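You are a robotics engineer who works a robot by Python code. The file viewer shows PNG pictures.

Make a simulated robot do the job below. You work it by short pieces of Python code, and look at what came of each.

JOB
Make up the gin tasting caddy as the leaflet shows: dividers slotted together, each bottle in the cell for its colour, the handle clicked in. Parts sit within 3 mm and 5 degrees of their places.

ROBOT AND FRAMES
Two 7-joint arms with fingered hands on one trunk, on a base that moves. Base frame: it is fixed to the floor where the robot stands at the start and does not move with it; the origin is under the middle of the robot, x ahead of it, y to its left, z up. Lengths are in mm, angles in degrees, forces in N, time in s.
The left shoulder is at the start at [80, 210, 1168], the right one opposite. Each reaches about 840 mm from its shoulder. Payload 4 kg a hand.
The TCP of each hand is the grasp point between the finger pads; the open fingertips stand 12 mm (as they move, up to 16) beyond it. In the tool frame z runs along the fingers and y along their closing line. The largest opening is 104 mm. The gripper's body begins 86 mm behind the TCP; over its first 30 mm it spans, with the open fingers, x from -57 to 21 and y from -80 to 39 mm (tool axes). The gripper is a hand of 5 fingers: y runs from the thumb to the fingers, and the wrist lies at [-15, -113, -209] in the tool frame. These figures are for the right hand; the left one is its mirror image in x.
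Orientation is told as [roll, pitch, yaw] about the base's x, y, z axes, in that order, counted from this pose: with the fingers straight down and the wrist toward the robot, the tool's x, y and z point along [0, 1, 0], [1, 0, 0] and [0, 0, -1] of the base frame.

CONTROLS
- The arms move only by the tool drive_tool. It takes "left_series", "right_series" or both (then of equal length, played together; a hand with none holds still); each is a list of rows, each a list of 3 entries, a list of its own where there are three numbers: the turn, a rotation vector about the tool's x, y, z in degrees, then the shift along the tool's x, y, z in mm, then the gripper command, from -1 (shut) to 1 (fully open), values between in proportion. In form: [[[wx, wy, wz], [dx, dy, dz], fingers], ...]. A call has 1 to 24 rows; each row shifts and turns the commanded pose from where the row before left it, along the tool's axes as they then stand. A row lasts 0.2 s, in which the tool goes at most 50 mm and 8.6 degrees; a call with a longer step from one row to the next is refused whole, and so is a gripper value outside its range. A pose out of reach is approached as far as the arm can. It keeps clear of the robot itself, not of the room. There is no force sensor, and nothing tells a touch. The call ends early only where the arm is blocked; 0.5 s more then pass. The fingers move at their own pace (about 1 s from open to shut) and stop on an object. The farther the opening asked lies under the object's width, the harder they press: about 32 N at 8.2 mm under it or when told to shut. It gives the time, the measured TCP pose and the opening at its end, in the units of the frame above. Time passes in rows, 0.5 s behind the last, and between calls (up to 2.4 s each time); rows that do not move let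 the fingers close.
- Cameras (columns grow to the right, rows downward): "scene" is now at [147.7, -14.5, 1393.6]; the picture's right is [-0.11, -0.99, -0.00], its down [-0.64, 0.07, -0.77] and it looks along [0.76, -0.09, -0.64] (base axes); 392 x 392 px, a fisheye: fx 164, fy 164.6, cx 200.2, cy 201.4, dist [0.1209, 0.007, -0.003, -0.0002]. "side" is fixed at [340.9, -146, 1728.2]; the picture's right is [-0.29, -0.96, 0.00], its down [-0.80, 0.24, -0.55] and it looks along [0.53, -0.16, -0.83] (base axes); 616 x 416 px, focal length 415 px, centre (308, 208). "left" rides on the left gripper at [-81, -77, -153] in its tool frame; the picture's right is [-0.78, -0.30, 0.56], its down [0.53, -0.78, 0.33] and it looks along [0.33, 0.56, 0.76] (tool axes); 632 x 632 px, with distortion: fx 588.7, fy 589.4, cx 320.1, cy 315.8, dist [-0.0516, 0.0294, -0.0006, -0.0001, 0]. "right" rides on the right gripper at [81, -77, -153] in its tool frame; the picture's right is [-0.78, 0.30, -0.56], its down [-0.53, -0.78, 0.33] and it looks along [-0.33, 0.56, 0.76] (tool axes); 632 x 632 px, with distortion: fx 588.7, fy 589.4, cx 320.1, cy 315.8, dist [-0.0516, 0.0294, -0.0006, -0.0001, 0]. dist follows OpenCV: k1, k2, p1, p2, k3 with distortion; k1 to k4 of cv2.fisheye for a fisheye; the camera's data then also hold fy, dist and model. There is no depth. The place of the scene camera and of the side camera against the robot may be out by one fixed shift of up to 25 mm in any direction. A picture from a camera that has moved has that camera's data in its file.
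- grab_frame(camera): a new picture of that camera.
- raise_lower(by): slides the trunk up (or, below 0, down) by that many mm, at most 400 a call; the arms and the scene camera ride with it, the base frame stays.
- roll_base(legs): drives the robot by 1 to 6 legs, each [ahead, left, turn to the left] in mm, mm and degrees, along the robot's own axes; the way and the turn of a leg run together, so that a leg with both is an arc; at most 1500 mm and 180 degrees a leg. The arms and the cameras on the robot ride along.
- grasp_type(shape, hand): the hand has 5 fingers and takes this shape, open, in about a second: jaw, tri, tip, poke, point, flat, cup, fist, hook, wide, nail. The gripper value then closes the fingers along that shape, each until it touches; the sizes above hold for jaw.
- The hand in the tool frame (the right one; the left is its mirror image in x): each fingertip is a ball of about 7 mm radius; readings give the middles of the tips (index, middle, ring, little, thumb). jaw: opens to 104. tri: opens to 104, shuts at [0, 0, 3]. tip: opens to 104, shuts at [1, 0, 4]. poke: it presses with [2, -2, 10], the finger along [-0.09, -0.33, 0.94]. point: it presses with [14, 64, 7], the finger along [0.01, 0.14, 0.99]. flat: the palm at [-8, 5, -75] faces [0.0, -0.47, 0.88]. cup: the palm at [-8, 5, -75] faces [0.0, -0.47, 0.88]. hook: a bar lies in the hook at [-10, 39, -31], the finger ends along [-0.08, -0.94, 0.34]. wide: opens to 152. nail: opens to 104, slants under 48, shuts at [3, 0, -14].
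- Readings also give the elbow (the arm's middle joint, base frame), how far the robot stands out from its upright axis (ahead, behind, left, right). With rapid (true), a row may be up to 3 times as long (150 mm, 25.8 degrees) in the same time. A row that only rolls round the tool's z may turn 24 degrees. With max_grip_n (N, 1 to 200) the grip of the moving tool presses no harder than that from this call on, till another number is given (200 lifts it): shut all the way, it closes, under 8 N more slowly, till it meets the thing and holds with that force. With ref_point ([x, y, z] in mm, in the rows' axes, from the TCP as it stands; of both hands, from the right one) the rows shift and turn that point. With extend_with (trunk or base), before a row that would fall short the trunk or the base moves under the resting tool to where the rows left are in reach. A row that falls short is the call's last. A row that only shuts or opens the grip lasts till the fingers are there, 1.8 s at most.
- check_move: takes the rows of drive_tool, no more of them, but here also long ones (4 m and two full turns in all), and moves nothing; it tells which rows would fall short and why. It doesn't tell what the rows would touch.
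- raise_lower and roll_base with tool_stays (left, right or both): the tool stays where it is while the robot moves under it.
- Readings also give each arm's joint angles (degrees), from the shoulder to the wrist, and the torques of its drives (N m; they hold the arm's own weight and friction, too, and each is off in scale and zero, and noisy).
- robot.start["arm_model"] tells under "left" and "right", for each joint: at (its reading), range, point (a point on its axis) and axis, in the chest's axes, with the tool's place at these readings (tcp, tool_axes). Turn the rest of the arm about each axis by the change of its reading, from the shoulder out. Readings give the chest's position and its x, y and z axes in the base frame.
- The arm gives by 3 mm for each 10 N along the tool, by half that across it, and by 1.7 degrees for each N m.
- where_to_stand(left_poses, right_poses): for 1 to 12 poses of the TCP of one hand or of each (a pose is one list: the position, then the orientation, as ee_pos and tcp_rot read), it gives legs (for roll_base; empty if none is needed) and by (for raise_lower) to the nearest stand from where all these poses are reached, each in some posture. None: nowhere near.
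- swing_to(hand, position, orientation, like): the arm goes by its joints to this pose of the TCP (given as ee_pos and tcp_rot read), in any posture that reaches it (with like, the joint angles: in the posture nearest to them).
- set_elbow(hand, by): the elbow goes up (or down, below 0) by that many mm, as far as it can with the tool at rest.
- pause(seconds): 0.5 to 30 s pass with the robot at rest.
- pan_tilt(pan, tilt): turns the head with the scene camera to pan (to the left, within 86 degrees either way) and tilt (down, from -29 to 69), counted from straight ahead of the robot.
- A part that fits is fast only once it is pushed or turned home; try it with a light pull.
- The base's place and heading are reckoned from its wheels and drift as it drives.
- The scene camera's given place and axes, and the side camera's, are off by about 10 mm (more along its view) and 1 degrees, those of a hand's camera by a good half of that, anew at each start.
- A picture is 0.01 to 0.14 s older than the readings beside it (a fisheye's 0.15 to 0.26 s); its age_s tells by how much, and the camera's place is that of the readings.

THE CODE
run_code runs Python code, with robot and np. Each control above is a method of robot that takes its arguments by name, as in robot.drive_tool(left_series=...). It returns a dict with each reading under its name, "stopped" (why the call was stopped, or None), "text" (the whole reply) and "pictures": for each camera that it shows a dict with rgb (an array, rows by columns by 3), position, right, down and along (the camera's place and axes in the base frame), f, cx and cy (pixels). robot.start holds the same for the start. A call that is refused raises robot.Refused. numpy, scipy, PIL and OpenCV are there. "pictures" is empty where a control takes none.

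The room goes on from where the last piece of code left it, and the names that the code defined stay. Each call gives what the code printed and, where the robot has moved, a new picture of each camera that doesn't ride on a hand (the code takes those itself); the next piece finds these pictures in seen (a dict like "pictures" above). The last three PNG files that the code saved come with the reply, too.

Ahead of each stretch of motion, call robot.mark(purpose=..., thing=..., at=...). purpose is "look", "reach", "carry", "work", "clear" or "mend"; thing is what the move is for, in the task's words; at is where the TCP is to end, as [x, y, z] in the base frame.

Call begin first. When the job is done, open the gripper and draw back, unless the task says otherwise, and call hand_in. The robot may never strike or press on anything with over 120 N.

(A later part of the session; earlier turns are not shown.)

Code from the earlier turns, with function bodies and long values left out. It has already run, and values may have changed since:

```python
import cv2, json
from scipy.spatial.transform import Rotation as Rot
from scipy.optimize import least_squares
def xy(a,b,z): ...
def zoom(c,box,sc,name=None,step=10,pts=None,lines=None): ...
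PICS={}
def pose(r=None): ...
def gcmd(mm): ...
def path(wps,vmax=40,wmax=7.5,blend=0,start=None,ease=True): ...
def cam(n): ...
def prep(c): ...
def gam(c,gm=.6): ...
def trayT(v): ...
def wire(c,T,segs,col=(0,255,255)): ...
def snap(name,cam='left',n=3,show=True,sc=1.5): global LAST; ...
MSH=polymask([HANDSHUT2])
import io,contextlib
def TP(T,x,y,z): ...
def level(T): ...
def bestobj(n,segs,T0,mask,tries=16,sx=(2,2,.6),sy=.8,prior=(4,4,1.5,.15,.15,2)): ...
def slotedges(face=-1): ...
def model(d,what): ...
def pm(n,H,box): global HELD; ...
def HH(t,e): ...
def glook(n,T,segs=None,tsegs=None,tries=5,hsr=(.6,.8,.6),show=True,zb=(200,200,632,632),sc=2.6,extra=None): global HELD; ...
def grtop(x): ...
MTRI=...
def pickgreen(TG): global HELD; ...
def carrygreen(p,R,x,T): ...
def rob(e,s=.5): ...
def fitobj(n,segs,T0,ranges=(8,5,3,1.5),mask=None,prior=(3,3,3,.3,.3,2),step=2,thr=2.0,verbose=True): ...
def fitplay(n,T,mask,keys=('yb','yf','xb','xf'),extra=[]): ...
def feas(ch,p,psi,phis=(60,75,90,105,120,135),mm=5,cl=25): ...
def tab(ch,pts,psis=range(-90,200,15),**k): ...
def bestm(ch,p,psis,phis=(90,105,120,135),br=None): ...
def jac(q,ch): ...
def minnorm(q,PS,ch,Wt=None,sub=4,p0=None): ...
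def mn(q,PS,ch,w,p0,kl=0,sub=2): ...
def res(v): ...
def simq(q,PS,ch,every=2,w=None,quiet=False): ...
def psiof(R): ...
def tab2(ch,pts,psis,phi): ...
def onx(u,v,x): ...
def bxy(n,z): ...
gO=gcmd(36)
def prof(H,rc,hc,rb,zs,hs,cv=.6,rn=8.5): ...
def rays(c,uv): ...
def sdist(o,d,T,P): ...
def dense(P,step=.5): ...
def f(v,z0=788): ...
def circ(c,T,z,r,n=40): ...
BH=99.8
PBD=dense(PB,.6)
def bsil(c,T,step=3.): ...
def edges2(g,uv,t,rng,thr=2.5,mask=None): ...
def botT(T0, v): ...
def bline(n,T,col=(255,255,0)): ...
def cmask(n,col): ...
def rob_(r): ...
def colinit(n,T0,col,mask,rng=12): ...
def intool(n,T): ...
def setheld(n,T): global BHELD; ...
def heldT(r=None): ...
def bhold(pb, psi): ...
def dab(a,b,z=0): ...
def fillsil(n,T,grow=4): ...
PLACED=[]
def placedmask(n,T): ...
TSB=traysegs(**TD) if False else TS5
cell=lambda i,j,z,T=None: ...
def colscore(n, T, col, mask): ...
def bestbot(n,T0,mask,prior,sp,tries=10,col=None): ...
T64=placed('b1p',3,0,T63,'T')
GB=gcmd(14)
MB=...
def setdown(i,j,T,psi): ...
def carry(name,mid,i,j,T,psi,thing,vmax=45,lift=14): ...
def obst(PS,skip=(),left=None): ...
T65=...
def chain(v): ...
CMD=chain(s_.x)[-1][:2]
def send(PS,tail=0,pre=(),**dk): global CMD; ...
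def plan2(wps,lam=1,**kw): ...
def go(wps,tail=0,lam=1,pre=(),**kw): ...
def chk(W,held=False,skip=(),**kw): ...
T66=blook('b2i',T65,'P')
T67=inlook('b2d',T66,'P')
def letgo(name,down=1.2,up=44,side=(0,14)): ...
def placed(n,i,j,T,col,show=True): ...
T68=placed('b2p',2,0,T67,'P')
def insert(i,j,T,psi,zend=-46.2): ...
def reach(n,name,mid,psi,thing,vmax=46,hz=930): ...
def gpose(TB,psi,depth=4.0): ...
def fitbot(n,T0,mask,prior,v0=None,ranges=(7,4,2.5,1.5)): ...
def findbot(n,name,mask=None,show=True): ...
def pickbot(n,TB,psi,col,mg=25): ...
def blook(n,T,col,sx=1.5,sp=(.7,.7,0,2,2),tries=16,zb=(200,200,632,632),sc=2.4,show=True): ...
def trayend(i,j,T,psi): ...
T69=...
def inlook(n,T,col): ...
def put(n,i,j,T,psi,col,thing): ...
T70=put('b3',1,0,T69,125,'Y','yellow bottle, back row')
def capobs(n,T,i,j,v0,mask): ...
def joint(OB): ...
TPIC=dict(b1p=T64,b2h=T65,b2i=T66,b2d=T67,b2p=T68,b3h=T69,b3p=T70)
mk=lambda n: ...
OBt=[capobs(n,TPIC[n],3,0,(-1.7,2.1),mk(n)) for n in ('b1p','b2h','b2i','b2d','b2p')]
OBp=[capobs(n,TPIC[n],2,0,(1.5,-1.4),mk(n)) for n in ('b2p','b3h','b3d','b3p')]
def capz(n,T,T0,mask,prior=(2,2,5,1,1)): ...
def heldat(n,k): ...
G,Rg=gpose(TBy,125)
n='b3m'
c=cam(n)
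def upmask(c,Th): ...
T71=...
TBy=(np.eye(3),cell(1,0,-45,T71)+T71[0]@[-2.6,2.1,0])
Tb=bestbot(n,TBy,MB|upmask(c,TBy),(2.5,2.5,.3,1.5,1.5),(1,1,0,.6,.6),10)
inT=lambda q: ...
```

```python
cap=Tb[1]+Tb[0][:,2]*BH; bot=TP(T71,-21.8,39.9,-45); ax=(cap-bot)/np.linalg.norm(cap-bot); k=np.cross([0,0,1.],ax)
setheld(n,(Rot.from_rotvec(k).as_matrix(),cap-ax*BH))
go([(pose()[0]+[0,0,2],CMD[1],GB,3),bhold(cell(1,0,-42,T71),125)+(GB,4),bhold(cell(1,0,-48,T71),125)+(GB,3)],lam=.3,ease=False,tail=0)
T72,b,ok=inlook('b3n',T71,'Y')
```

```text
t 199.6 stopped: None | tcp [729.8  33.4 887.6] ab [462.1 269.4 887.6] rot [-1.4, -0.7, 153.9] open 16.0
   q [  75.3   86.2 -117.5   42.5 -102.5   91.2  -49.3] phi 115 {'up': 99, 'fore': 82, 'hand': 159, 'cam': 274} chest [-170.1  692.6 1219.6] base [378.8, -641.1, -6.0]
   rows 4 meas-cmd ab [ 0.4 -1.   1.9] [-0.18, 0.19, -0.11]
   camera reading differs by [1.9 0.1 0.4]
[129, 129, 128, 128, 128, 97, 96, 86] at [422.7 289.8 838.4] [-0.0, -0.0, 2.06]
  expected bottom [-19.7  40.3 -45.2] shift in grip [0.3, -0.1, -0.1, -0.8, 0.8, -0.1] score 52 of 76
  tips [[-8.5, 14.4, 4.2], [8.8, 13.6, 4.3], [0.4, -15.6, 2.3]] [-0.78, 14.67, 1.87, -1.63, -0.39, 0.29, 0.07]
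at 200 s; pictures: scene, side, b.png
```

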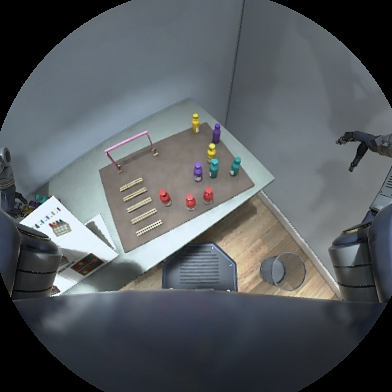

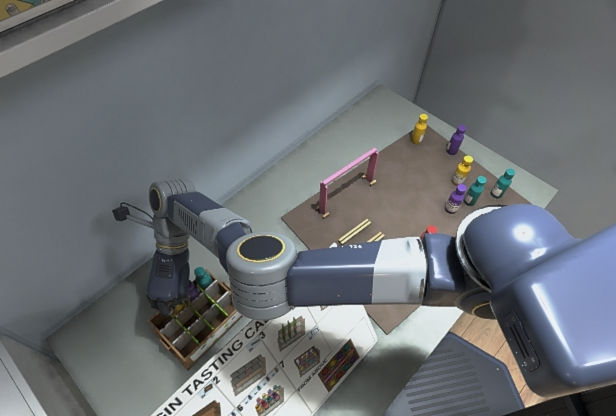

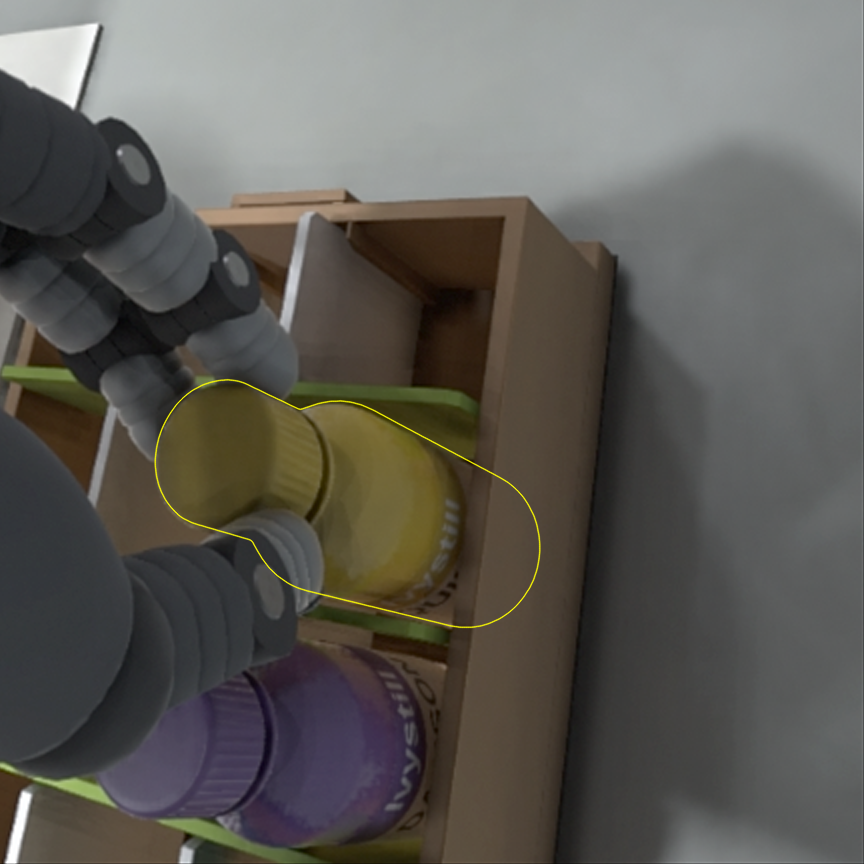

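```python
def letgo(name,down=0,up=47,side=(0,14)):
    p,R=CMD; robot.mark(purpose='clear',thing=name,at=[float(v) for v in p+dab(*side,up)])
    p1=p-[0,0,down]
    PS=([(p1,R,GB)] if down>.5 else [])+[(p1,R,gcmd(20)),(p1,R,gcmd(28))]+path([(p+[0,0,18],R,gcmd(28),9),(p+dab(*side,up),R,gO,17)],start=(p1,R),ease=False)
    send(PS)
letgo('yellow bottle, back row'); T73=placed('b3q',1,0,T72,'Y')
```

```text
t 202.4 stopped: None | tcp [736.8  21.5 932.7] ab [462.5 283.2 932.7] rot [-1.4, -0.6, 153.9] open 36.0
   q [  76.5   91.8 -115.8   48.  -100.4   95.9  -48.3] phi 114 {'up': 128, 'fore': 113, 'hand': 148, 'cam': 276} chest [-169.6  692.4 1219.5] base [378.8, -641.1, -6.0]
   rows 6 meas-cmd ab [ 0.8 -1.2 -0. ] [-0.22, 0.1, -0.11]
[222, 222, 222, 222, 222, 221, 221, 221] at [421.6 289.6 837.7] [0.0, 0.0, 1.87]
  cell (1, 0) off [0.9 0.1]
at 202 s; pictures: scene, side, a.png
```

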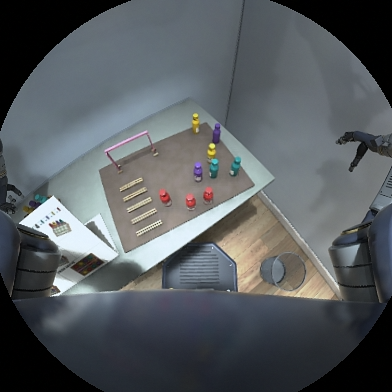

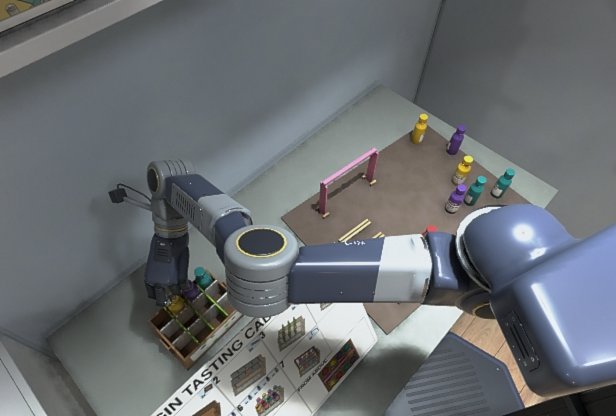

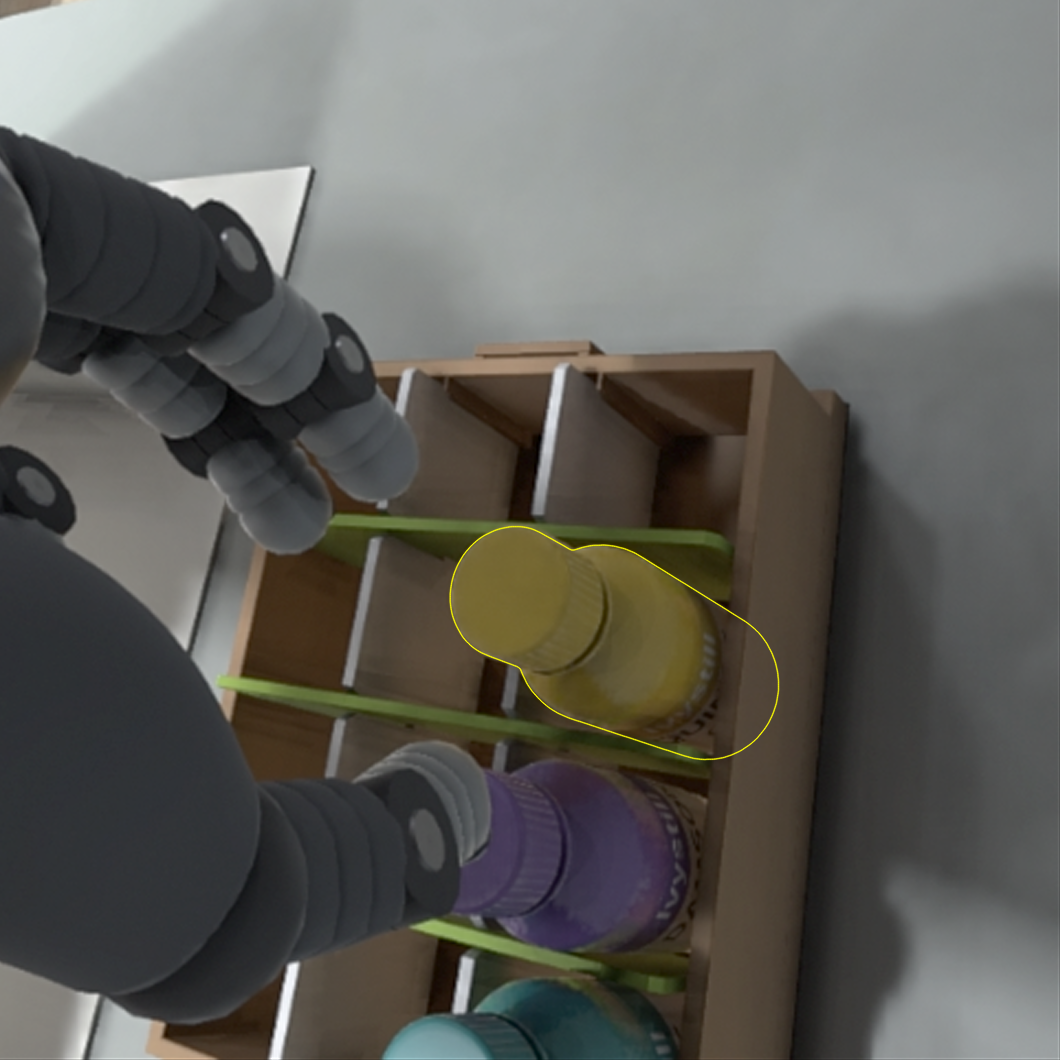

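```python
def insert(i,j,T,psi,zend=-48.7):
    z0=(T[0].T@(heldT()[1]-T[1]))[2]; e=CMD[0]-pose()[0]; e[2]=0
    def w(z,k,v): p,R=bhold(cell(i,j,z,T),psi); return (p+k*e,R,GB,v)
    go([w(min(z0-1,12.5),.85,3),w(-4,.7,6),w(-39,.5,12),w(zend,.5,4)],lam=1,ease=False,tail=0)
def put(n,i,j,T,psi,col,thing):
    t0=LAST['left_joint torques']; insert(i,j,T,psi); T,b,ok=inlook(n+'d',T,col); print('  torques before',t0)
    if not ok: print('NOT RELEASED'); return T
    letgo(thing); return placed(n+'p',i,j,T,col)
OFF=np.array([-2.5,3.])
TB=reach('b4','R1',[(405,590,955,72),(240,740,950,22)],5,'red bottle for the back row')
```

```text
18 rows; every row is in reach {'m': 8, 'up': 126, 'fore': 114, 'hand': 69, 'cam': 204, 'dq': 12, 'j4': 56} {}
t 206.4 stopped: None | tcp [ 720.2 -569.   929.8] ab [161.7 791.6 929.8] rot [-0.2, -0.1, 33.9] open 36.0
   q [  11.8   96.4 -116.   126.6 -115.6   99.6  -22.3] phi 108 {'up': 162, 'fore': 183, 'hand': 194, 'cam': 334} chest [-170.8  694.4 1218.6] base [378.8, -641.1, -6.0]
   rows 18 meas-cmd ab [ 0.2 -0.4 -0.2] [-0.11, -0.19, -0.1]
   camera reading differs by [ 1.8 -1.6  0.1]
  bottle fit [79, 78, 78, 78, 77, 77] of 107 v [-0.4, 1.2, -0.0, 0.2, -0.0, 0.1]
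R1 at [160.7 788.6 787.5] off [-3.3 -0.4]
at 206 s; pictures: scene, side, a.png
```

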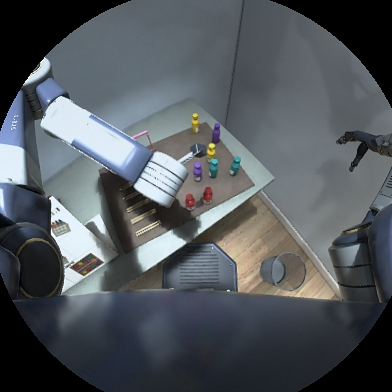

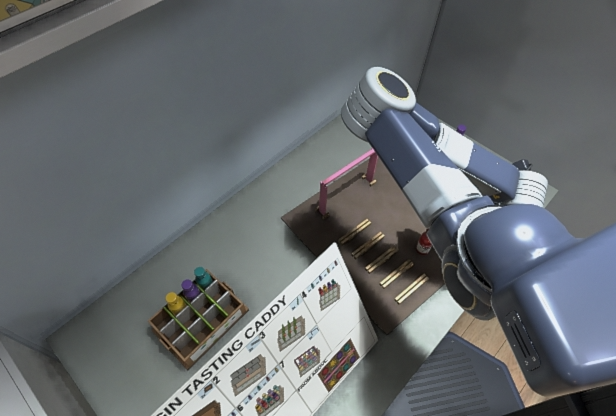

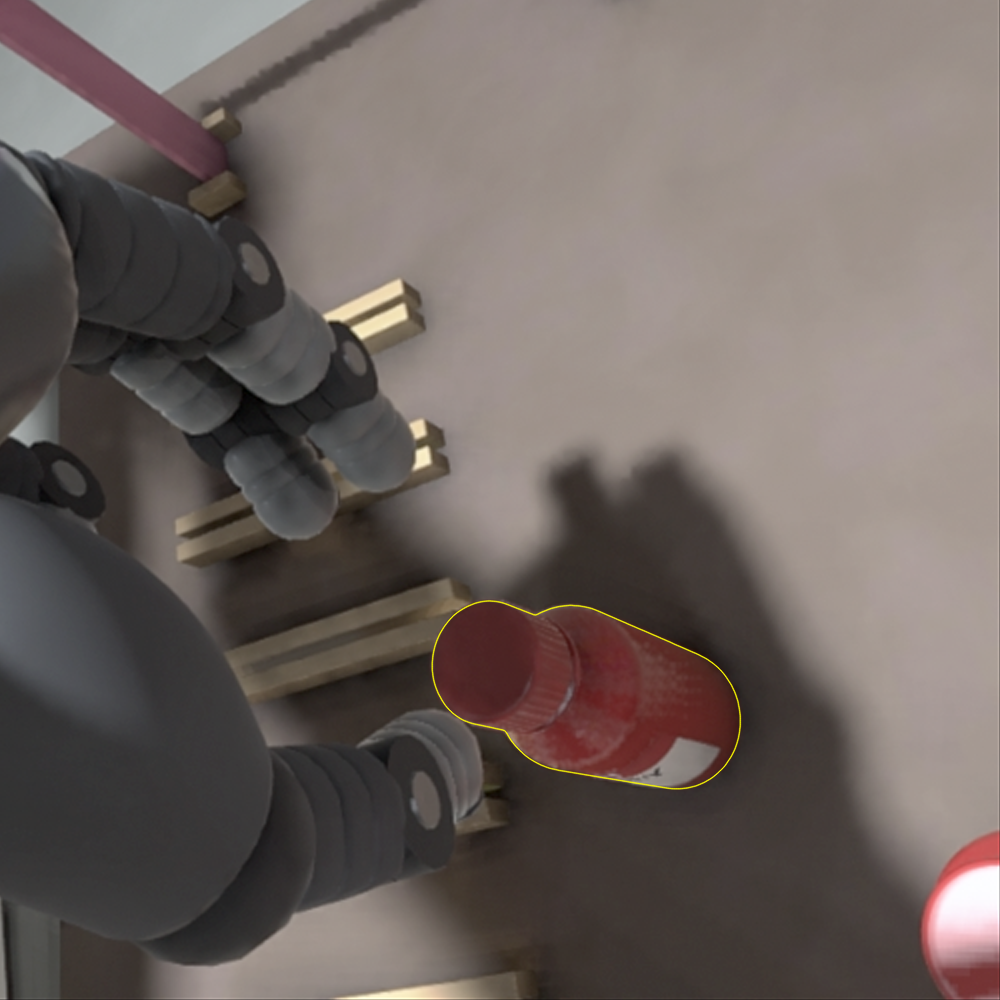

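```python
ok=pickbot('b4c',TB,5,'R')
TAVG=trayT([421.4,289.7,837.9,1.97])
if ok and carry('R1',[(230,750,850,20),(385,600,880,68)],0,0,TAVG,122,'red bottle, back row'):
    T74=blook('b4h',TAVG,'R',sx=.8)
```

```text
t 207.9 stopped: None | tcp [ 716.1 -566.7  883.1] ab [159.2 787.6 883.1] rot [-0.2, -0.1, 33.9] open 33.5
   q [   9.4   90.  -125.   123.3 -123.6   96.4  -18. ] phi 108 {'up': 149, 'fore': 166, 'hand': 183, 'cam': 322} chest [-170.9  694.8 1218.6] base [378.8, -641.1, -6.0]
   rows 4 meas-cmd ab [-0.6 -0.2 -0.2] [-0.11, -0.19, -0.1]
t 209.4 stopped: None | tcp [ 716.7 -564.3  882.4] ab [160.9 785.8 882.4] rot [-0.2, -0.1, 33.9] open 15.9
   q [   9.6   90.  -125.2  123.4 -123.8   96.3  -18. ] phi 108 {'up': 148, 'fore': 165, 'hand': 182, 'cam': 321} chest [-170.9  694.8 1218.6] base [378.8, -641.1, -6.0]
   rows 1 meas-cmd ab [ 1.1 -2.1 -0.9] [-0.11, -0.19, -0.1]
  tips [[-9.5, 12.8, 4.8], [9.8, 13.0, 2.7], [-0.1, -15.8, 1.6]]
   camera reading differs by [ 0.5 -2.   0.1]
  bottle fit [87, 83, 82, 82, 82, 81, 70, 41] of 127 v [-0.0, 1.8, 0.0, 0.5, 1.0, 0.1]
  in tool [-0.7  0.7 -5.1] [ 1.6 -0.  94.6]
23 rows; every row is in reach {'m': 12, 'up': 151, 'fore': 135, 'hand': 62, 'cam': 202, 'dq': 8, 'j4': 43} {'handle': 60, 'R2': 62, 'R3': 121}
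t 215.3 stopped: None | tcp [707.3  69.1 947.7] ab [459.8 227.3 947.7] rot [-1.4, -0.3, 150.9] open 14.4
   q [  80.2   92.3 -114.6   43.3 -103.3   92.6  -59. ] phi 114 {'up': 134, 'fore': 116, 'hand': 142, 'cam': 274} chest [-170.1  691.  1220.5] base [378.8, -641.1, -6.0]
   rows 23 meas-cmd ab [ 2.  -1.3 -0.8] [-0.01, -0.12, -0.11]
  bottle fit [78, 75, 60, 44, 42, 40, 35, 35] of 130 v [1.1, -0.1, -0.0, -0.3, -2.1, -0.0]
[109, 108, 107, 107, 107, 107, 106, 106] at [422.3 289.4 838.6] [0.0, -0.0, 2.0]
  bottom [-59.  44.  15.] cap [-61.5  41.  114.8] in tool [-1.1 -0.  -5.1] [-0.1 -4.1 94.6]
  tips [[-8.9, 14.5, 5.3], [8.9, 13.0, 3.7], [0.1, -18.0, 2.7]]
at 215 s; pictures: scene, side, b.png, a.png
```

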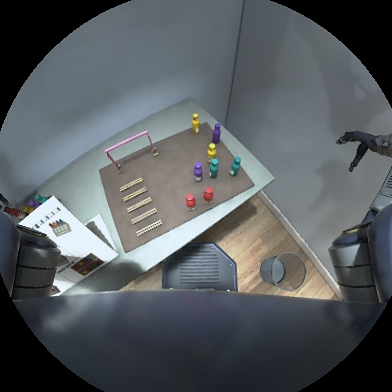

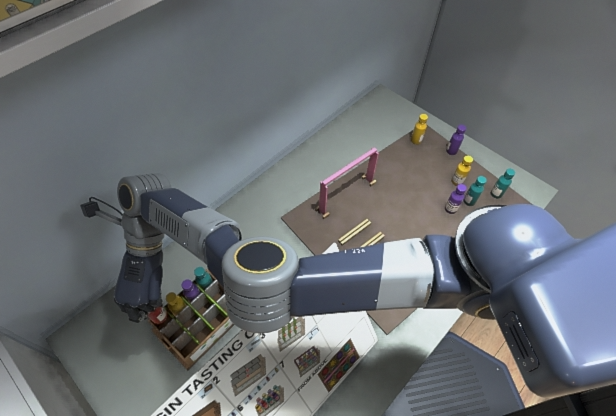

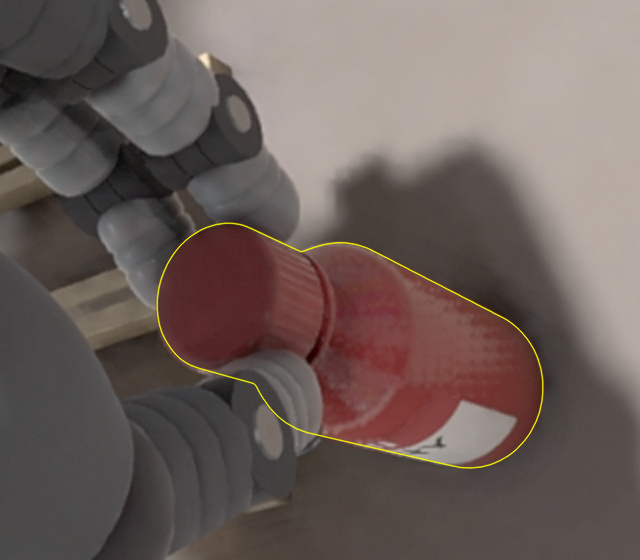

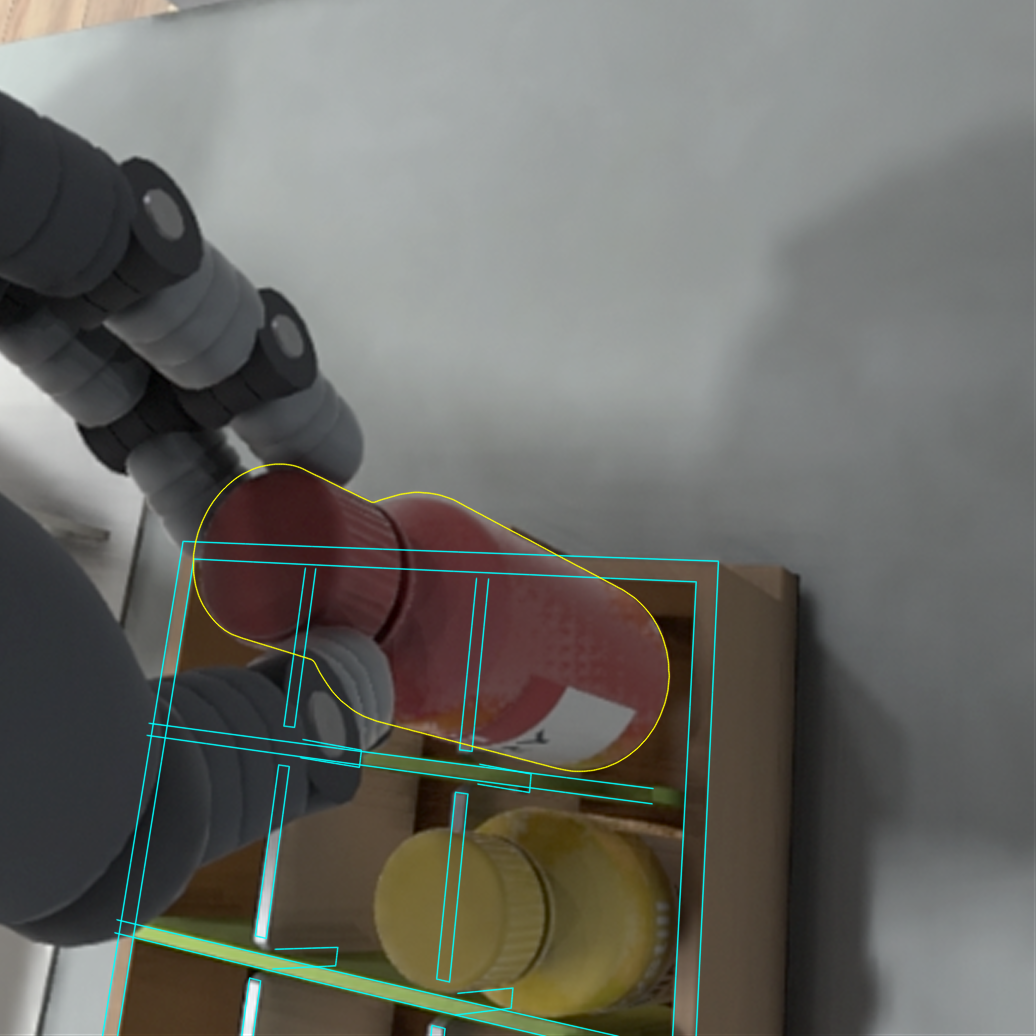

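```python
n='b4h'; Th=heldT(); TBh=bestbot(n,Th,MB,(2.5,2.5,.3,4,4),(1.5,1.5,0,1.5,1.5),24,'R'); inT=lambda q:T74[0].T@(q-T74[1])
print('  bottom',inT(TBh[1]),'cap',inT(TBh[1]+TBh[0][:,2]*BH),'in tool',*intool(n,TBh))
zoom(gam(PICS[n],.6),(250,360,510,550),4,'a.png',lines=bline(n,TBh))
```

```text
bottle fit [89, 89, 89, 89, 88, 77, 75, 71] of 129 v [1.2, -0.1, 0.0, 0.2, 0.8, -0.1]
  bottom [-59.2  44.   15. ] cap [-60.7  42.  114.8] in tool [-1.6 -1.2 -5.1] [-0.2 -4.  94.6]
at 215 s; pictures: a.png
```

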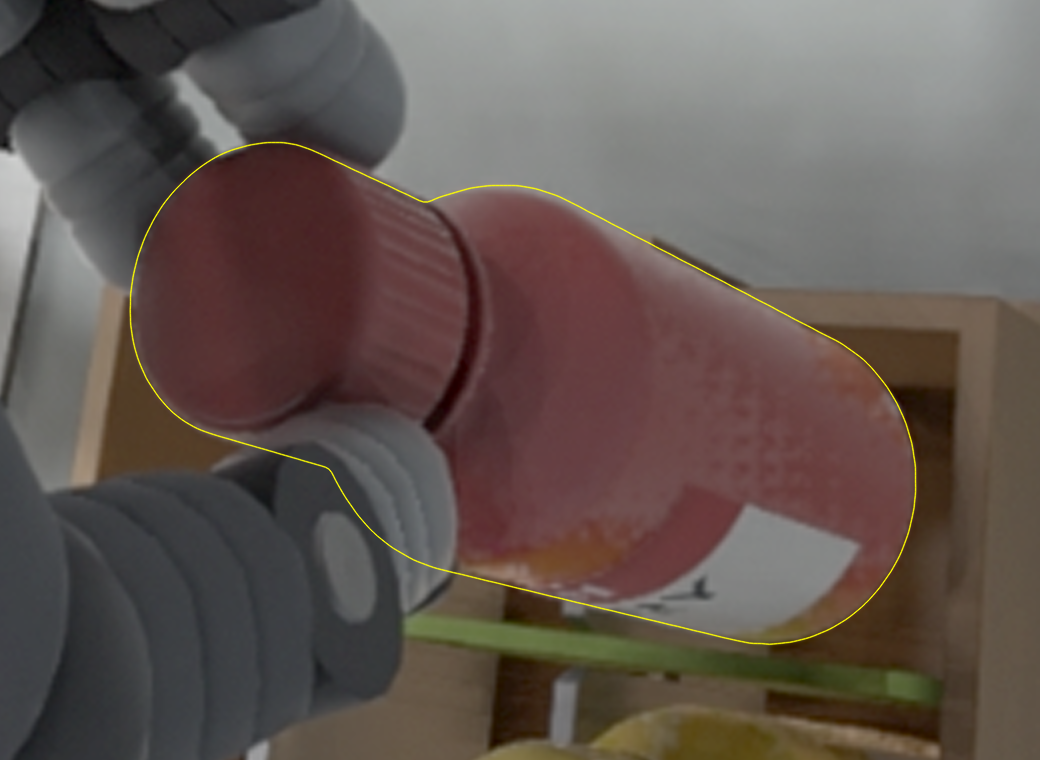

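```python
setheld(n,TBh)
def blook(n,T,col,sx=1.0,sp=(1.3,1.3,0,1.7,1.7),tries=22,zb=(200,200,632,632),sc=2.4,show=True):
    snap(n,show=False)
    TBh=bestbot(n,heldT(),MB,(2.2,2.2,.3,4,4),sp,tries,col); TBh=bestbot(n,TBh,MB,(2,2,.2,3,3),(.8,.8,0,.5,.5),6,col); setheld(n,TBh)
    T=bestobj(n,TSB,level(T),MSH|MB|fillsil(n,TBh)|placedmask(n,T),tries=12,sx=(sx,sx,.5),sy=.3,prior=(3,3,.7,.03,.03,.6))
    inT=lambda q:T[0].T@(q-T[1]); print('  bottom',inT(TBh[1]),'cap',inT(TBh[1]+TBh[0][:,2]*BH),'in tool',*intool(n,TBh)); print('  tips',[LAST['left_fingertips'][i] for i in (0,1,4)])
    if show: zoom(gam(PICS[n],.7),zb,sc,'a.png',lines=wire(cam(n),T,TSB)+bline(n,TBh))
    return T
go([bhold(cell(0,0,13,T74),122)+(GB,2.5)],lam=.3,tail=0,ease=False)
T75=blook('b4i',T74,'R')
```

```text
t 216.0 stopped: None | tcp [706.5  68.5 945.8] ab [458.8 227.4 945.8] rot [-0.8, -1.4, 150.7] open 14.4
   q [  79.7   92.  -115.1   43.  -103.6   93.1  -59. ] phi 114 {'up': 132, 'fore': 114, 'hand': 141, 'cam': 274} chest [-170.   691.  1220.5] base [378.8, -641.1, -6.0]
   rows 1 meas-cmd ab [ 2.2 -1.3 -0.7] [-0.1, -0.18, -0.31]
  bottle fit [85, 85, 84, 84, 84, 82, 80, 74] of 130 v [-0.1, 0.5, -0.0, 0.5, -0.1, -0.1]
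  bottle fit [86, 85, 84, 84, 83, 83] of 130 v [0.0, 0.0, 0.0, -0.0, 0.0, -0.1]
[119, 118, 118, 118, 118, 117, 117, 116] at [421.5 289.5 838.2] [-0.0, -0.0, 1.89]
  bottom [-61.1  41.7  12.8] cap [-60.8  40.8 112.6] in tool [-1.9 -0.9 -5.1] [-1.4 -3.5 94.6]
  tips [[-9.4, 14.1, 4.0], [8.9, 13.0, 3.7], [-0.3, -16.9, 2.9]]
at 216 s; pictures: scene, side, a.png
```

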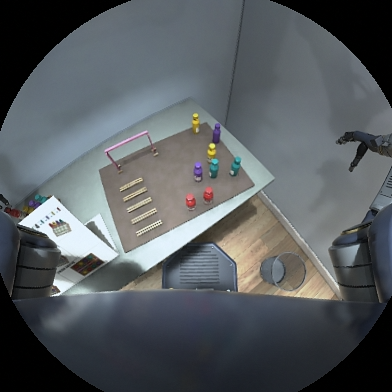

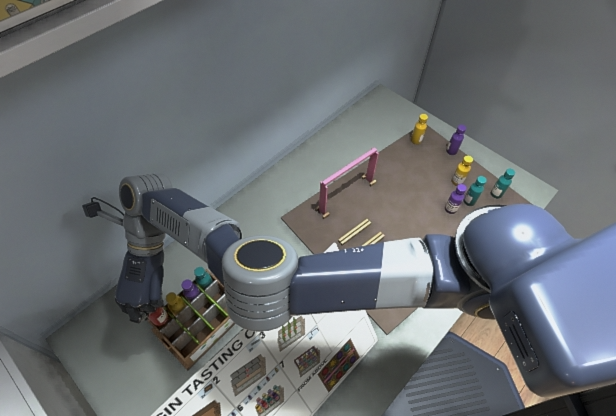

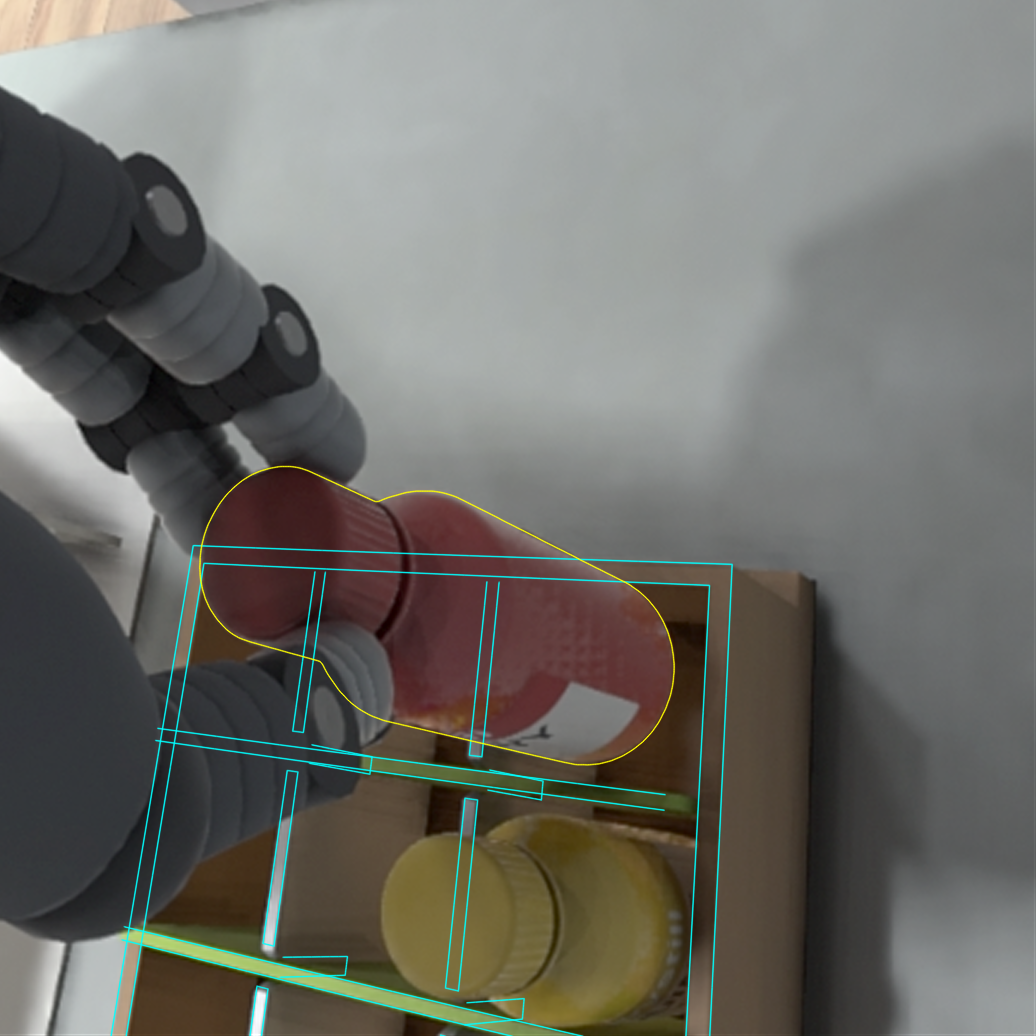

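```python
T76=put('b4',0,0,T75,122,'R','red bottle, back row')
```

```text
t 218.3 stopped: None | tcp [704.8  67.9 887.5] ab [457.  227.1 887.5] rot [-0.4, -1.3, 150.9] open 15.4
   q [  77.5   85.2 -117.1   37.6 -105.1   88.1  -58.3] phi 114 {'up': 96, 'fore': 76, 'hand': 154, 'cam': 271} chest [-170.5  691.7 1220. ] base [378.8, -641.1, -6.0]
   rows 9 meas-cmd ab [ 0.4 -1.7  3.3] [0.02, -0.19, -0.11]
[23, 23, 23, 23, 22, 14, 12, 4] at [421.5 289.2 837.7] [-0.0, -0.0, 1.79]
  expected bottom [-60.7  40.4 -44.9] shift in grip [-0.3, 0.2, 0.1, -0.8, 1.6, 0.0] score 57 of 79
  tips [[-9.4, 14.1, 4.0], [8.9, 13.0, 3.7], [-0.3, -16.9, 2.9]] [-0.15, 14.38, 1.72, -0.98, -0.37, 0.45, 0.09]
  torques before [-0.16, 17.0, 2.28, -1.71, -0.92, 0.54, 0.11]
t 220.5 stopped: None | tcp [711.7  55.6 931.1] ab [457.1 241.2 931.1] rot [-0.3, -1.2, 150.8] open 35.3
   q [  79.3   90.6 -114.2   44.2 -104.6   93.7  -57. ] phi 113 {'up': 121, 'fore': 104, 'hand': 144, 'cam': 274} chest [-168.5  692.2 1218.2] base [378.8, -641.1, -6.0]
   rows 6 meas-cmd ab [ 0.4 -1.6 -0.1] [-0.12, -0.23, -0.2]
   camera reading differs by [0.5 0.1 2.4]
[118, 118, 118, 118, 90, 89, 83, 83] at [421.  289.4 838. ] [0.0, 0.0, 1.9]
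  cell (1, 0) off [ 0.9 -0. ]
  cell (0, 0) off [-1.2 -0.4]
at 221 s; pictures: scene, side, b.png, a.png
```

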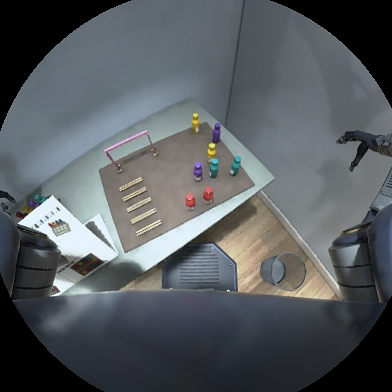

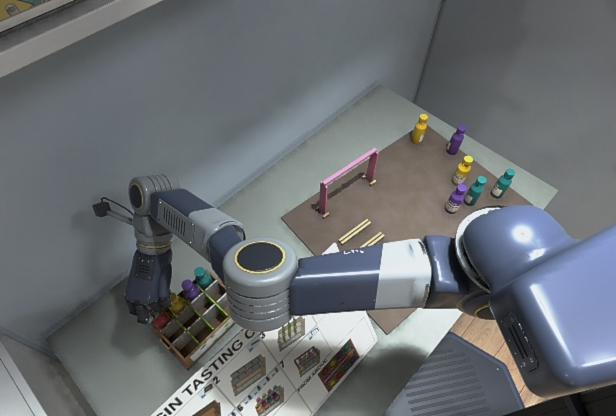

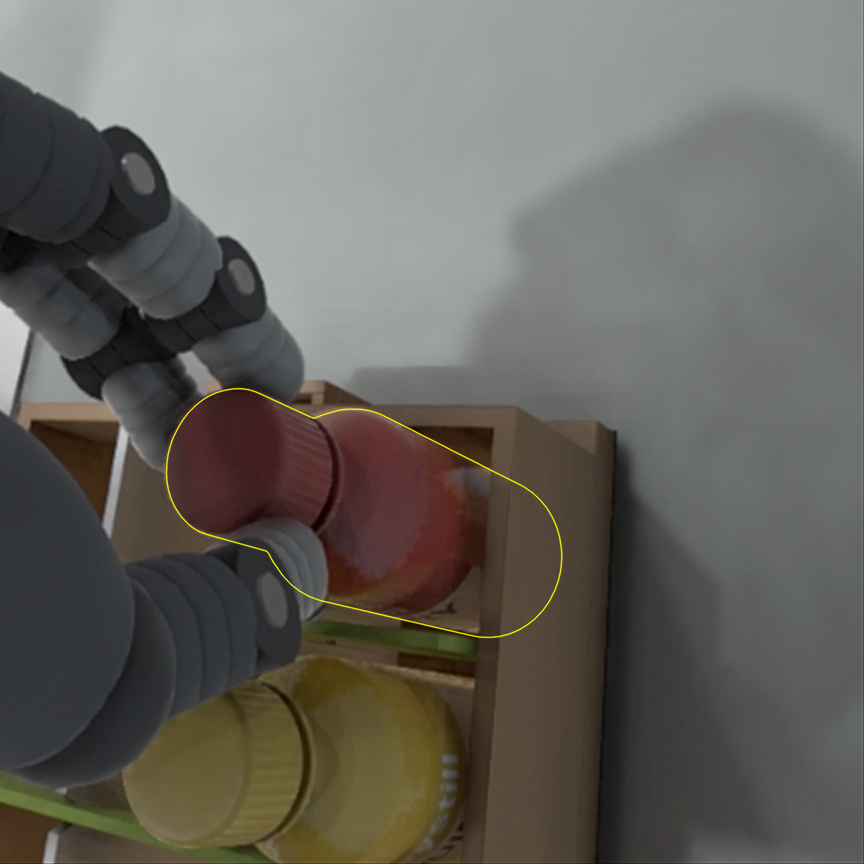

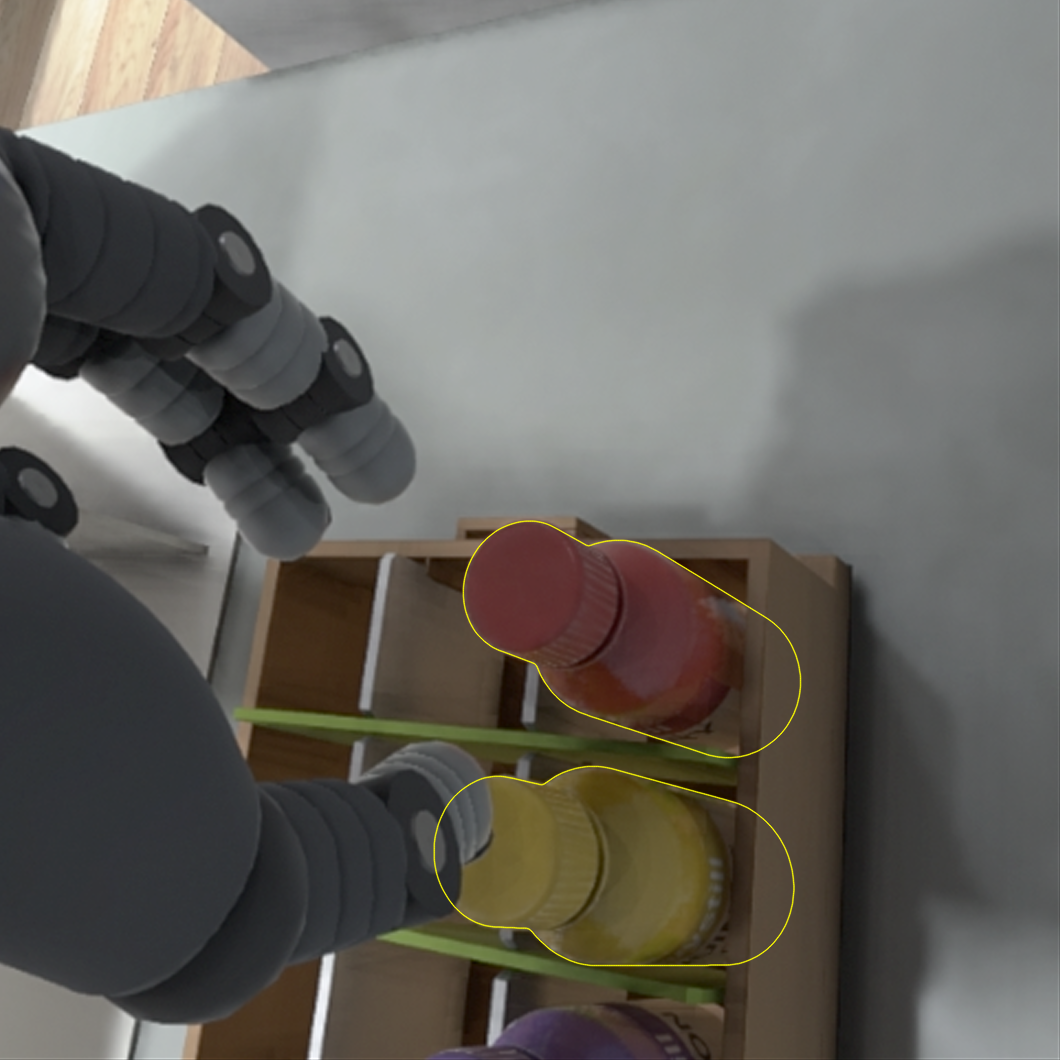

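```python
def trayend(i,j,T,psi):
    if i==3: return [bhold(cell(3,j,34,T)+dab(-6,55),psi-5)+(GB,),bhold(cell(3,j,16,T)+dab(-2.5,0),psi)+(GB,25)]
    return [bhold(cell(3,j,73,T)+dab(-2,42),psi-(10+(3-i)*3))+(GB,),bhold(cell(i,j,72,T)+dab(-2,2),psi-2)+(GB,),bhold(cell(i,j,16,T)+dab(-2.5,-.3),psi)+(GB,22)]
TB=reach('b5','Y1',[(430,560,965,68),(400,900,965,10)],-18,'yellow bottle for the middle row',vmax=47)
```

```text
22 rows; every row is in reach {'m': 17, 'up': 130, 'fore': 108, 'hand': 96, 'cam': 216, 'dq': 12, 'j4': 42} {}
t 226.0 stopped: None | tcp [1061.7 -708.8  931.6] ab [ 392.6 1079.5  931.6] rot [0.1, -0.3, 11.2] open 35.6
   q [  -3.1   87.3 -106.4   44.  -117.4   63.5 -103.1] phi 104 {'up': 167, 'fore': 199, 'hand': 440, 'cam': 552} chest [-169.1  695.1 1222. ] base [378.8, -641.1, -6.0]
   rows 22 meas-cmd ab [ 0.1 -0.5  1.6] [0.16, -0.28, 0.2]
  bottle fit [87, 87, 87, 87, 86, 86] of 115 v [0.4, 0.1, -0.1, 0.1, -0.1, -0.0]
Y1 at [ 389.8 1081.7  787.4] off [-5.2  4.7]
at 226 s; pictures: scene, side, a.png
```

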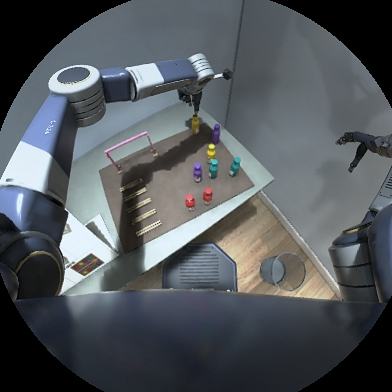

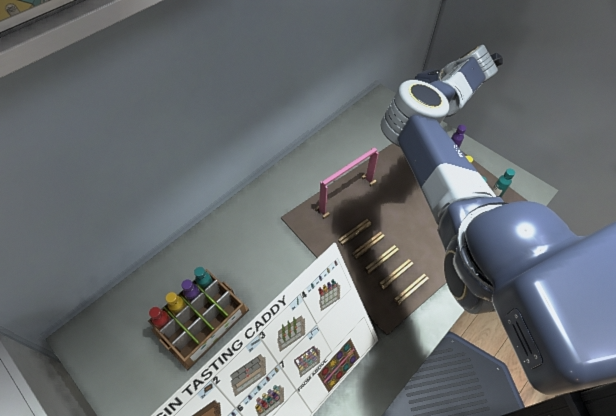

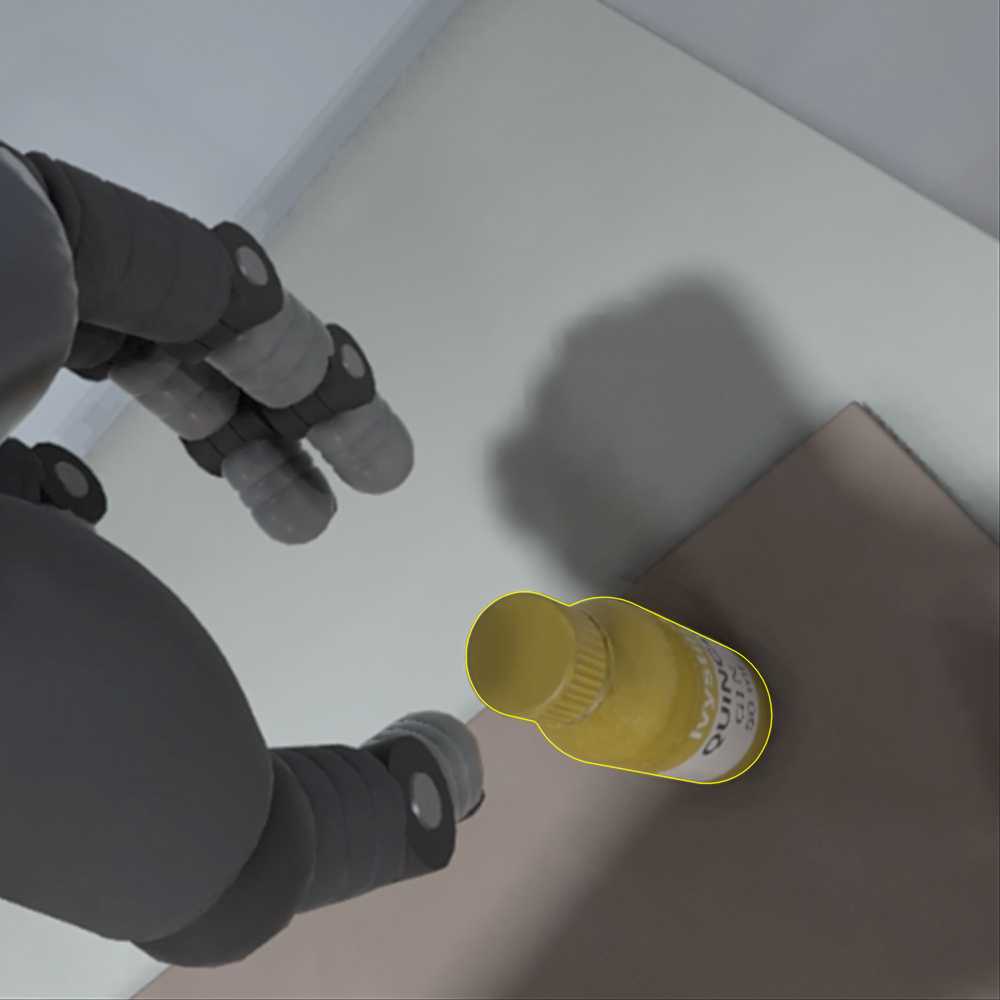

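```python
ok=pickbot('b5c',TB,-18,'Y')
if ok and carry('Y1',[(338,900,865,10),(352,690,870,50),(402,570,874,72)],3,1,TAVG,105,'yellow bottle, middle row'):
    T77=blook('b5h',TAVG,'Y')
```

```text
t 227.3 stopped: None | tcp [1058.3 -710.8  885.9] ab [ 388.6 1079.6  885.9] rot [0.0, -0.2, 10.8] open 32.6
   q [  -4.9   82.5 -108.4   40.8 -119.4   59.3 -101.3] phi 105 {'up': 160, 'fore': 189, 'hand': 434, 'cam': 552} chest [-169.   695.2 1222. ] base [378.8, -641.1, -6.0]
   rows 4 meas-cmd ab [-0.7 -1.1  2.7] [0.04, -0.2, -0.2]
t 228.4 stopped: None | tcp [1058.  -710.4  885.5] ab [ 388.6 1079.1  885.5] rot [0.0, -0.2, 10.8] open 17.2
   q [  -4.9   82.5 -108.4   40.9 -119.5   59.3 -101.1] phi 105 {'up': 160, 'fore': 190, 'hand': 434, 'cam': 552} chest [-169.   695.3 1222. ] base [378.8, -641.1, -6.0]
   rows 1 meas-cmd ab [-0.8 -1.6  2.3] [0.04, -0.2, -0.2]
  tips [[-9.5, 14.7, 3.6], [8.3, 14.1, 2.9], [-0.1, -14.8, 1.9]]
   camera reading differs by [ 0.4 -1.8 -1.8]
  bottle fit [86, 85, 85, 85, 84, 84, 57, 22] of 127 v [0.3, 1.1, 0.0, 0.8, 1.8, 0.1]
  in tool [-0.4  2.6 -2.9] [ 1.6 -0.4 96.8]
22 rows; every row is in reach {'m': 14, 'up': 146, 'fore': 121, 'hand': 70, 'cam': 197, 'dq': 12, 'j4': 40} {'handle': 25, 'P2': 72, 'Y2': 119}
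t 234.0 stopped: None | tcp [735.5 -57.4 951.2] ab [423.1 351.6 951.2] rot [-1.3, -1.9, 133.8] open 16.7
   q [  83.7   99.3 -115.5   80.  -104.4   93.5  -43.1] phi 116 {'up': 174, 'fore': 119, 'hand': 98, 'cam': 228} chest [-169.9  691.3 1220.8] base [378.8, -641.1, -6.0]
   rows 22 meas-cmd ab [ 1.8 -0.7  0.5] [0.21, 0.05, -0.22]
   camera reading differs by [ 1.3  2.7 -2.1]
  bottle fit [88, 88, 88, 88, 76, 67, 66, 56] of 126 v [1.1, -0.2, 0.0, 0.6, 0.2, 0.1]
  bottle fit [88, 88, 88, 88, 88, 66] of 126 v [0.0, -0.0, 0.0, 0.0, -0.0, 0.1]
[386, 386, 386, 385, 385, 385, 385, 384] at [421.1 289.  837.3] [0.0, -0.01, 1.81]
  bottom [58.7  2.4 16.1] cap [ 60.1   1.9 115.9] in tool [-1.1  1.6 -3. ] [ 0.4 -0.4 96.8]
  tips [[-7.6, 14.9, 3.8], [9.0, 12.8, 3.1], [-0.1, -14.8, 1.9]]
at 234 s; pictures: scene, side, b.png, a.png
```

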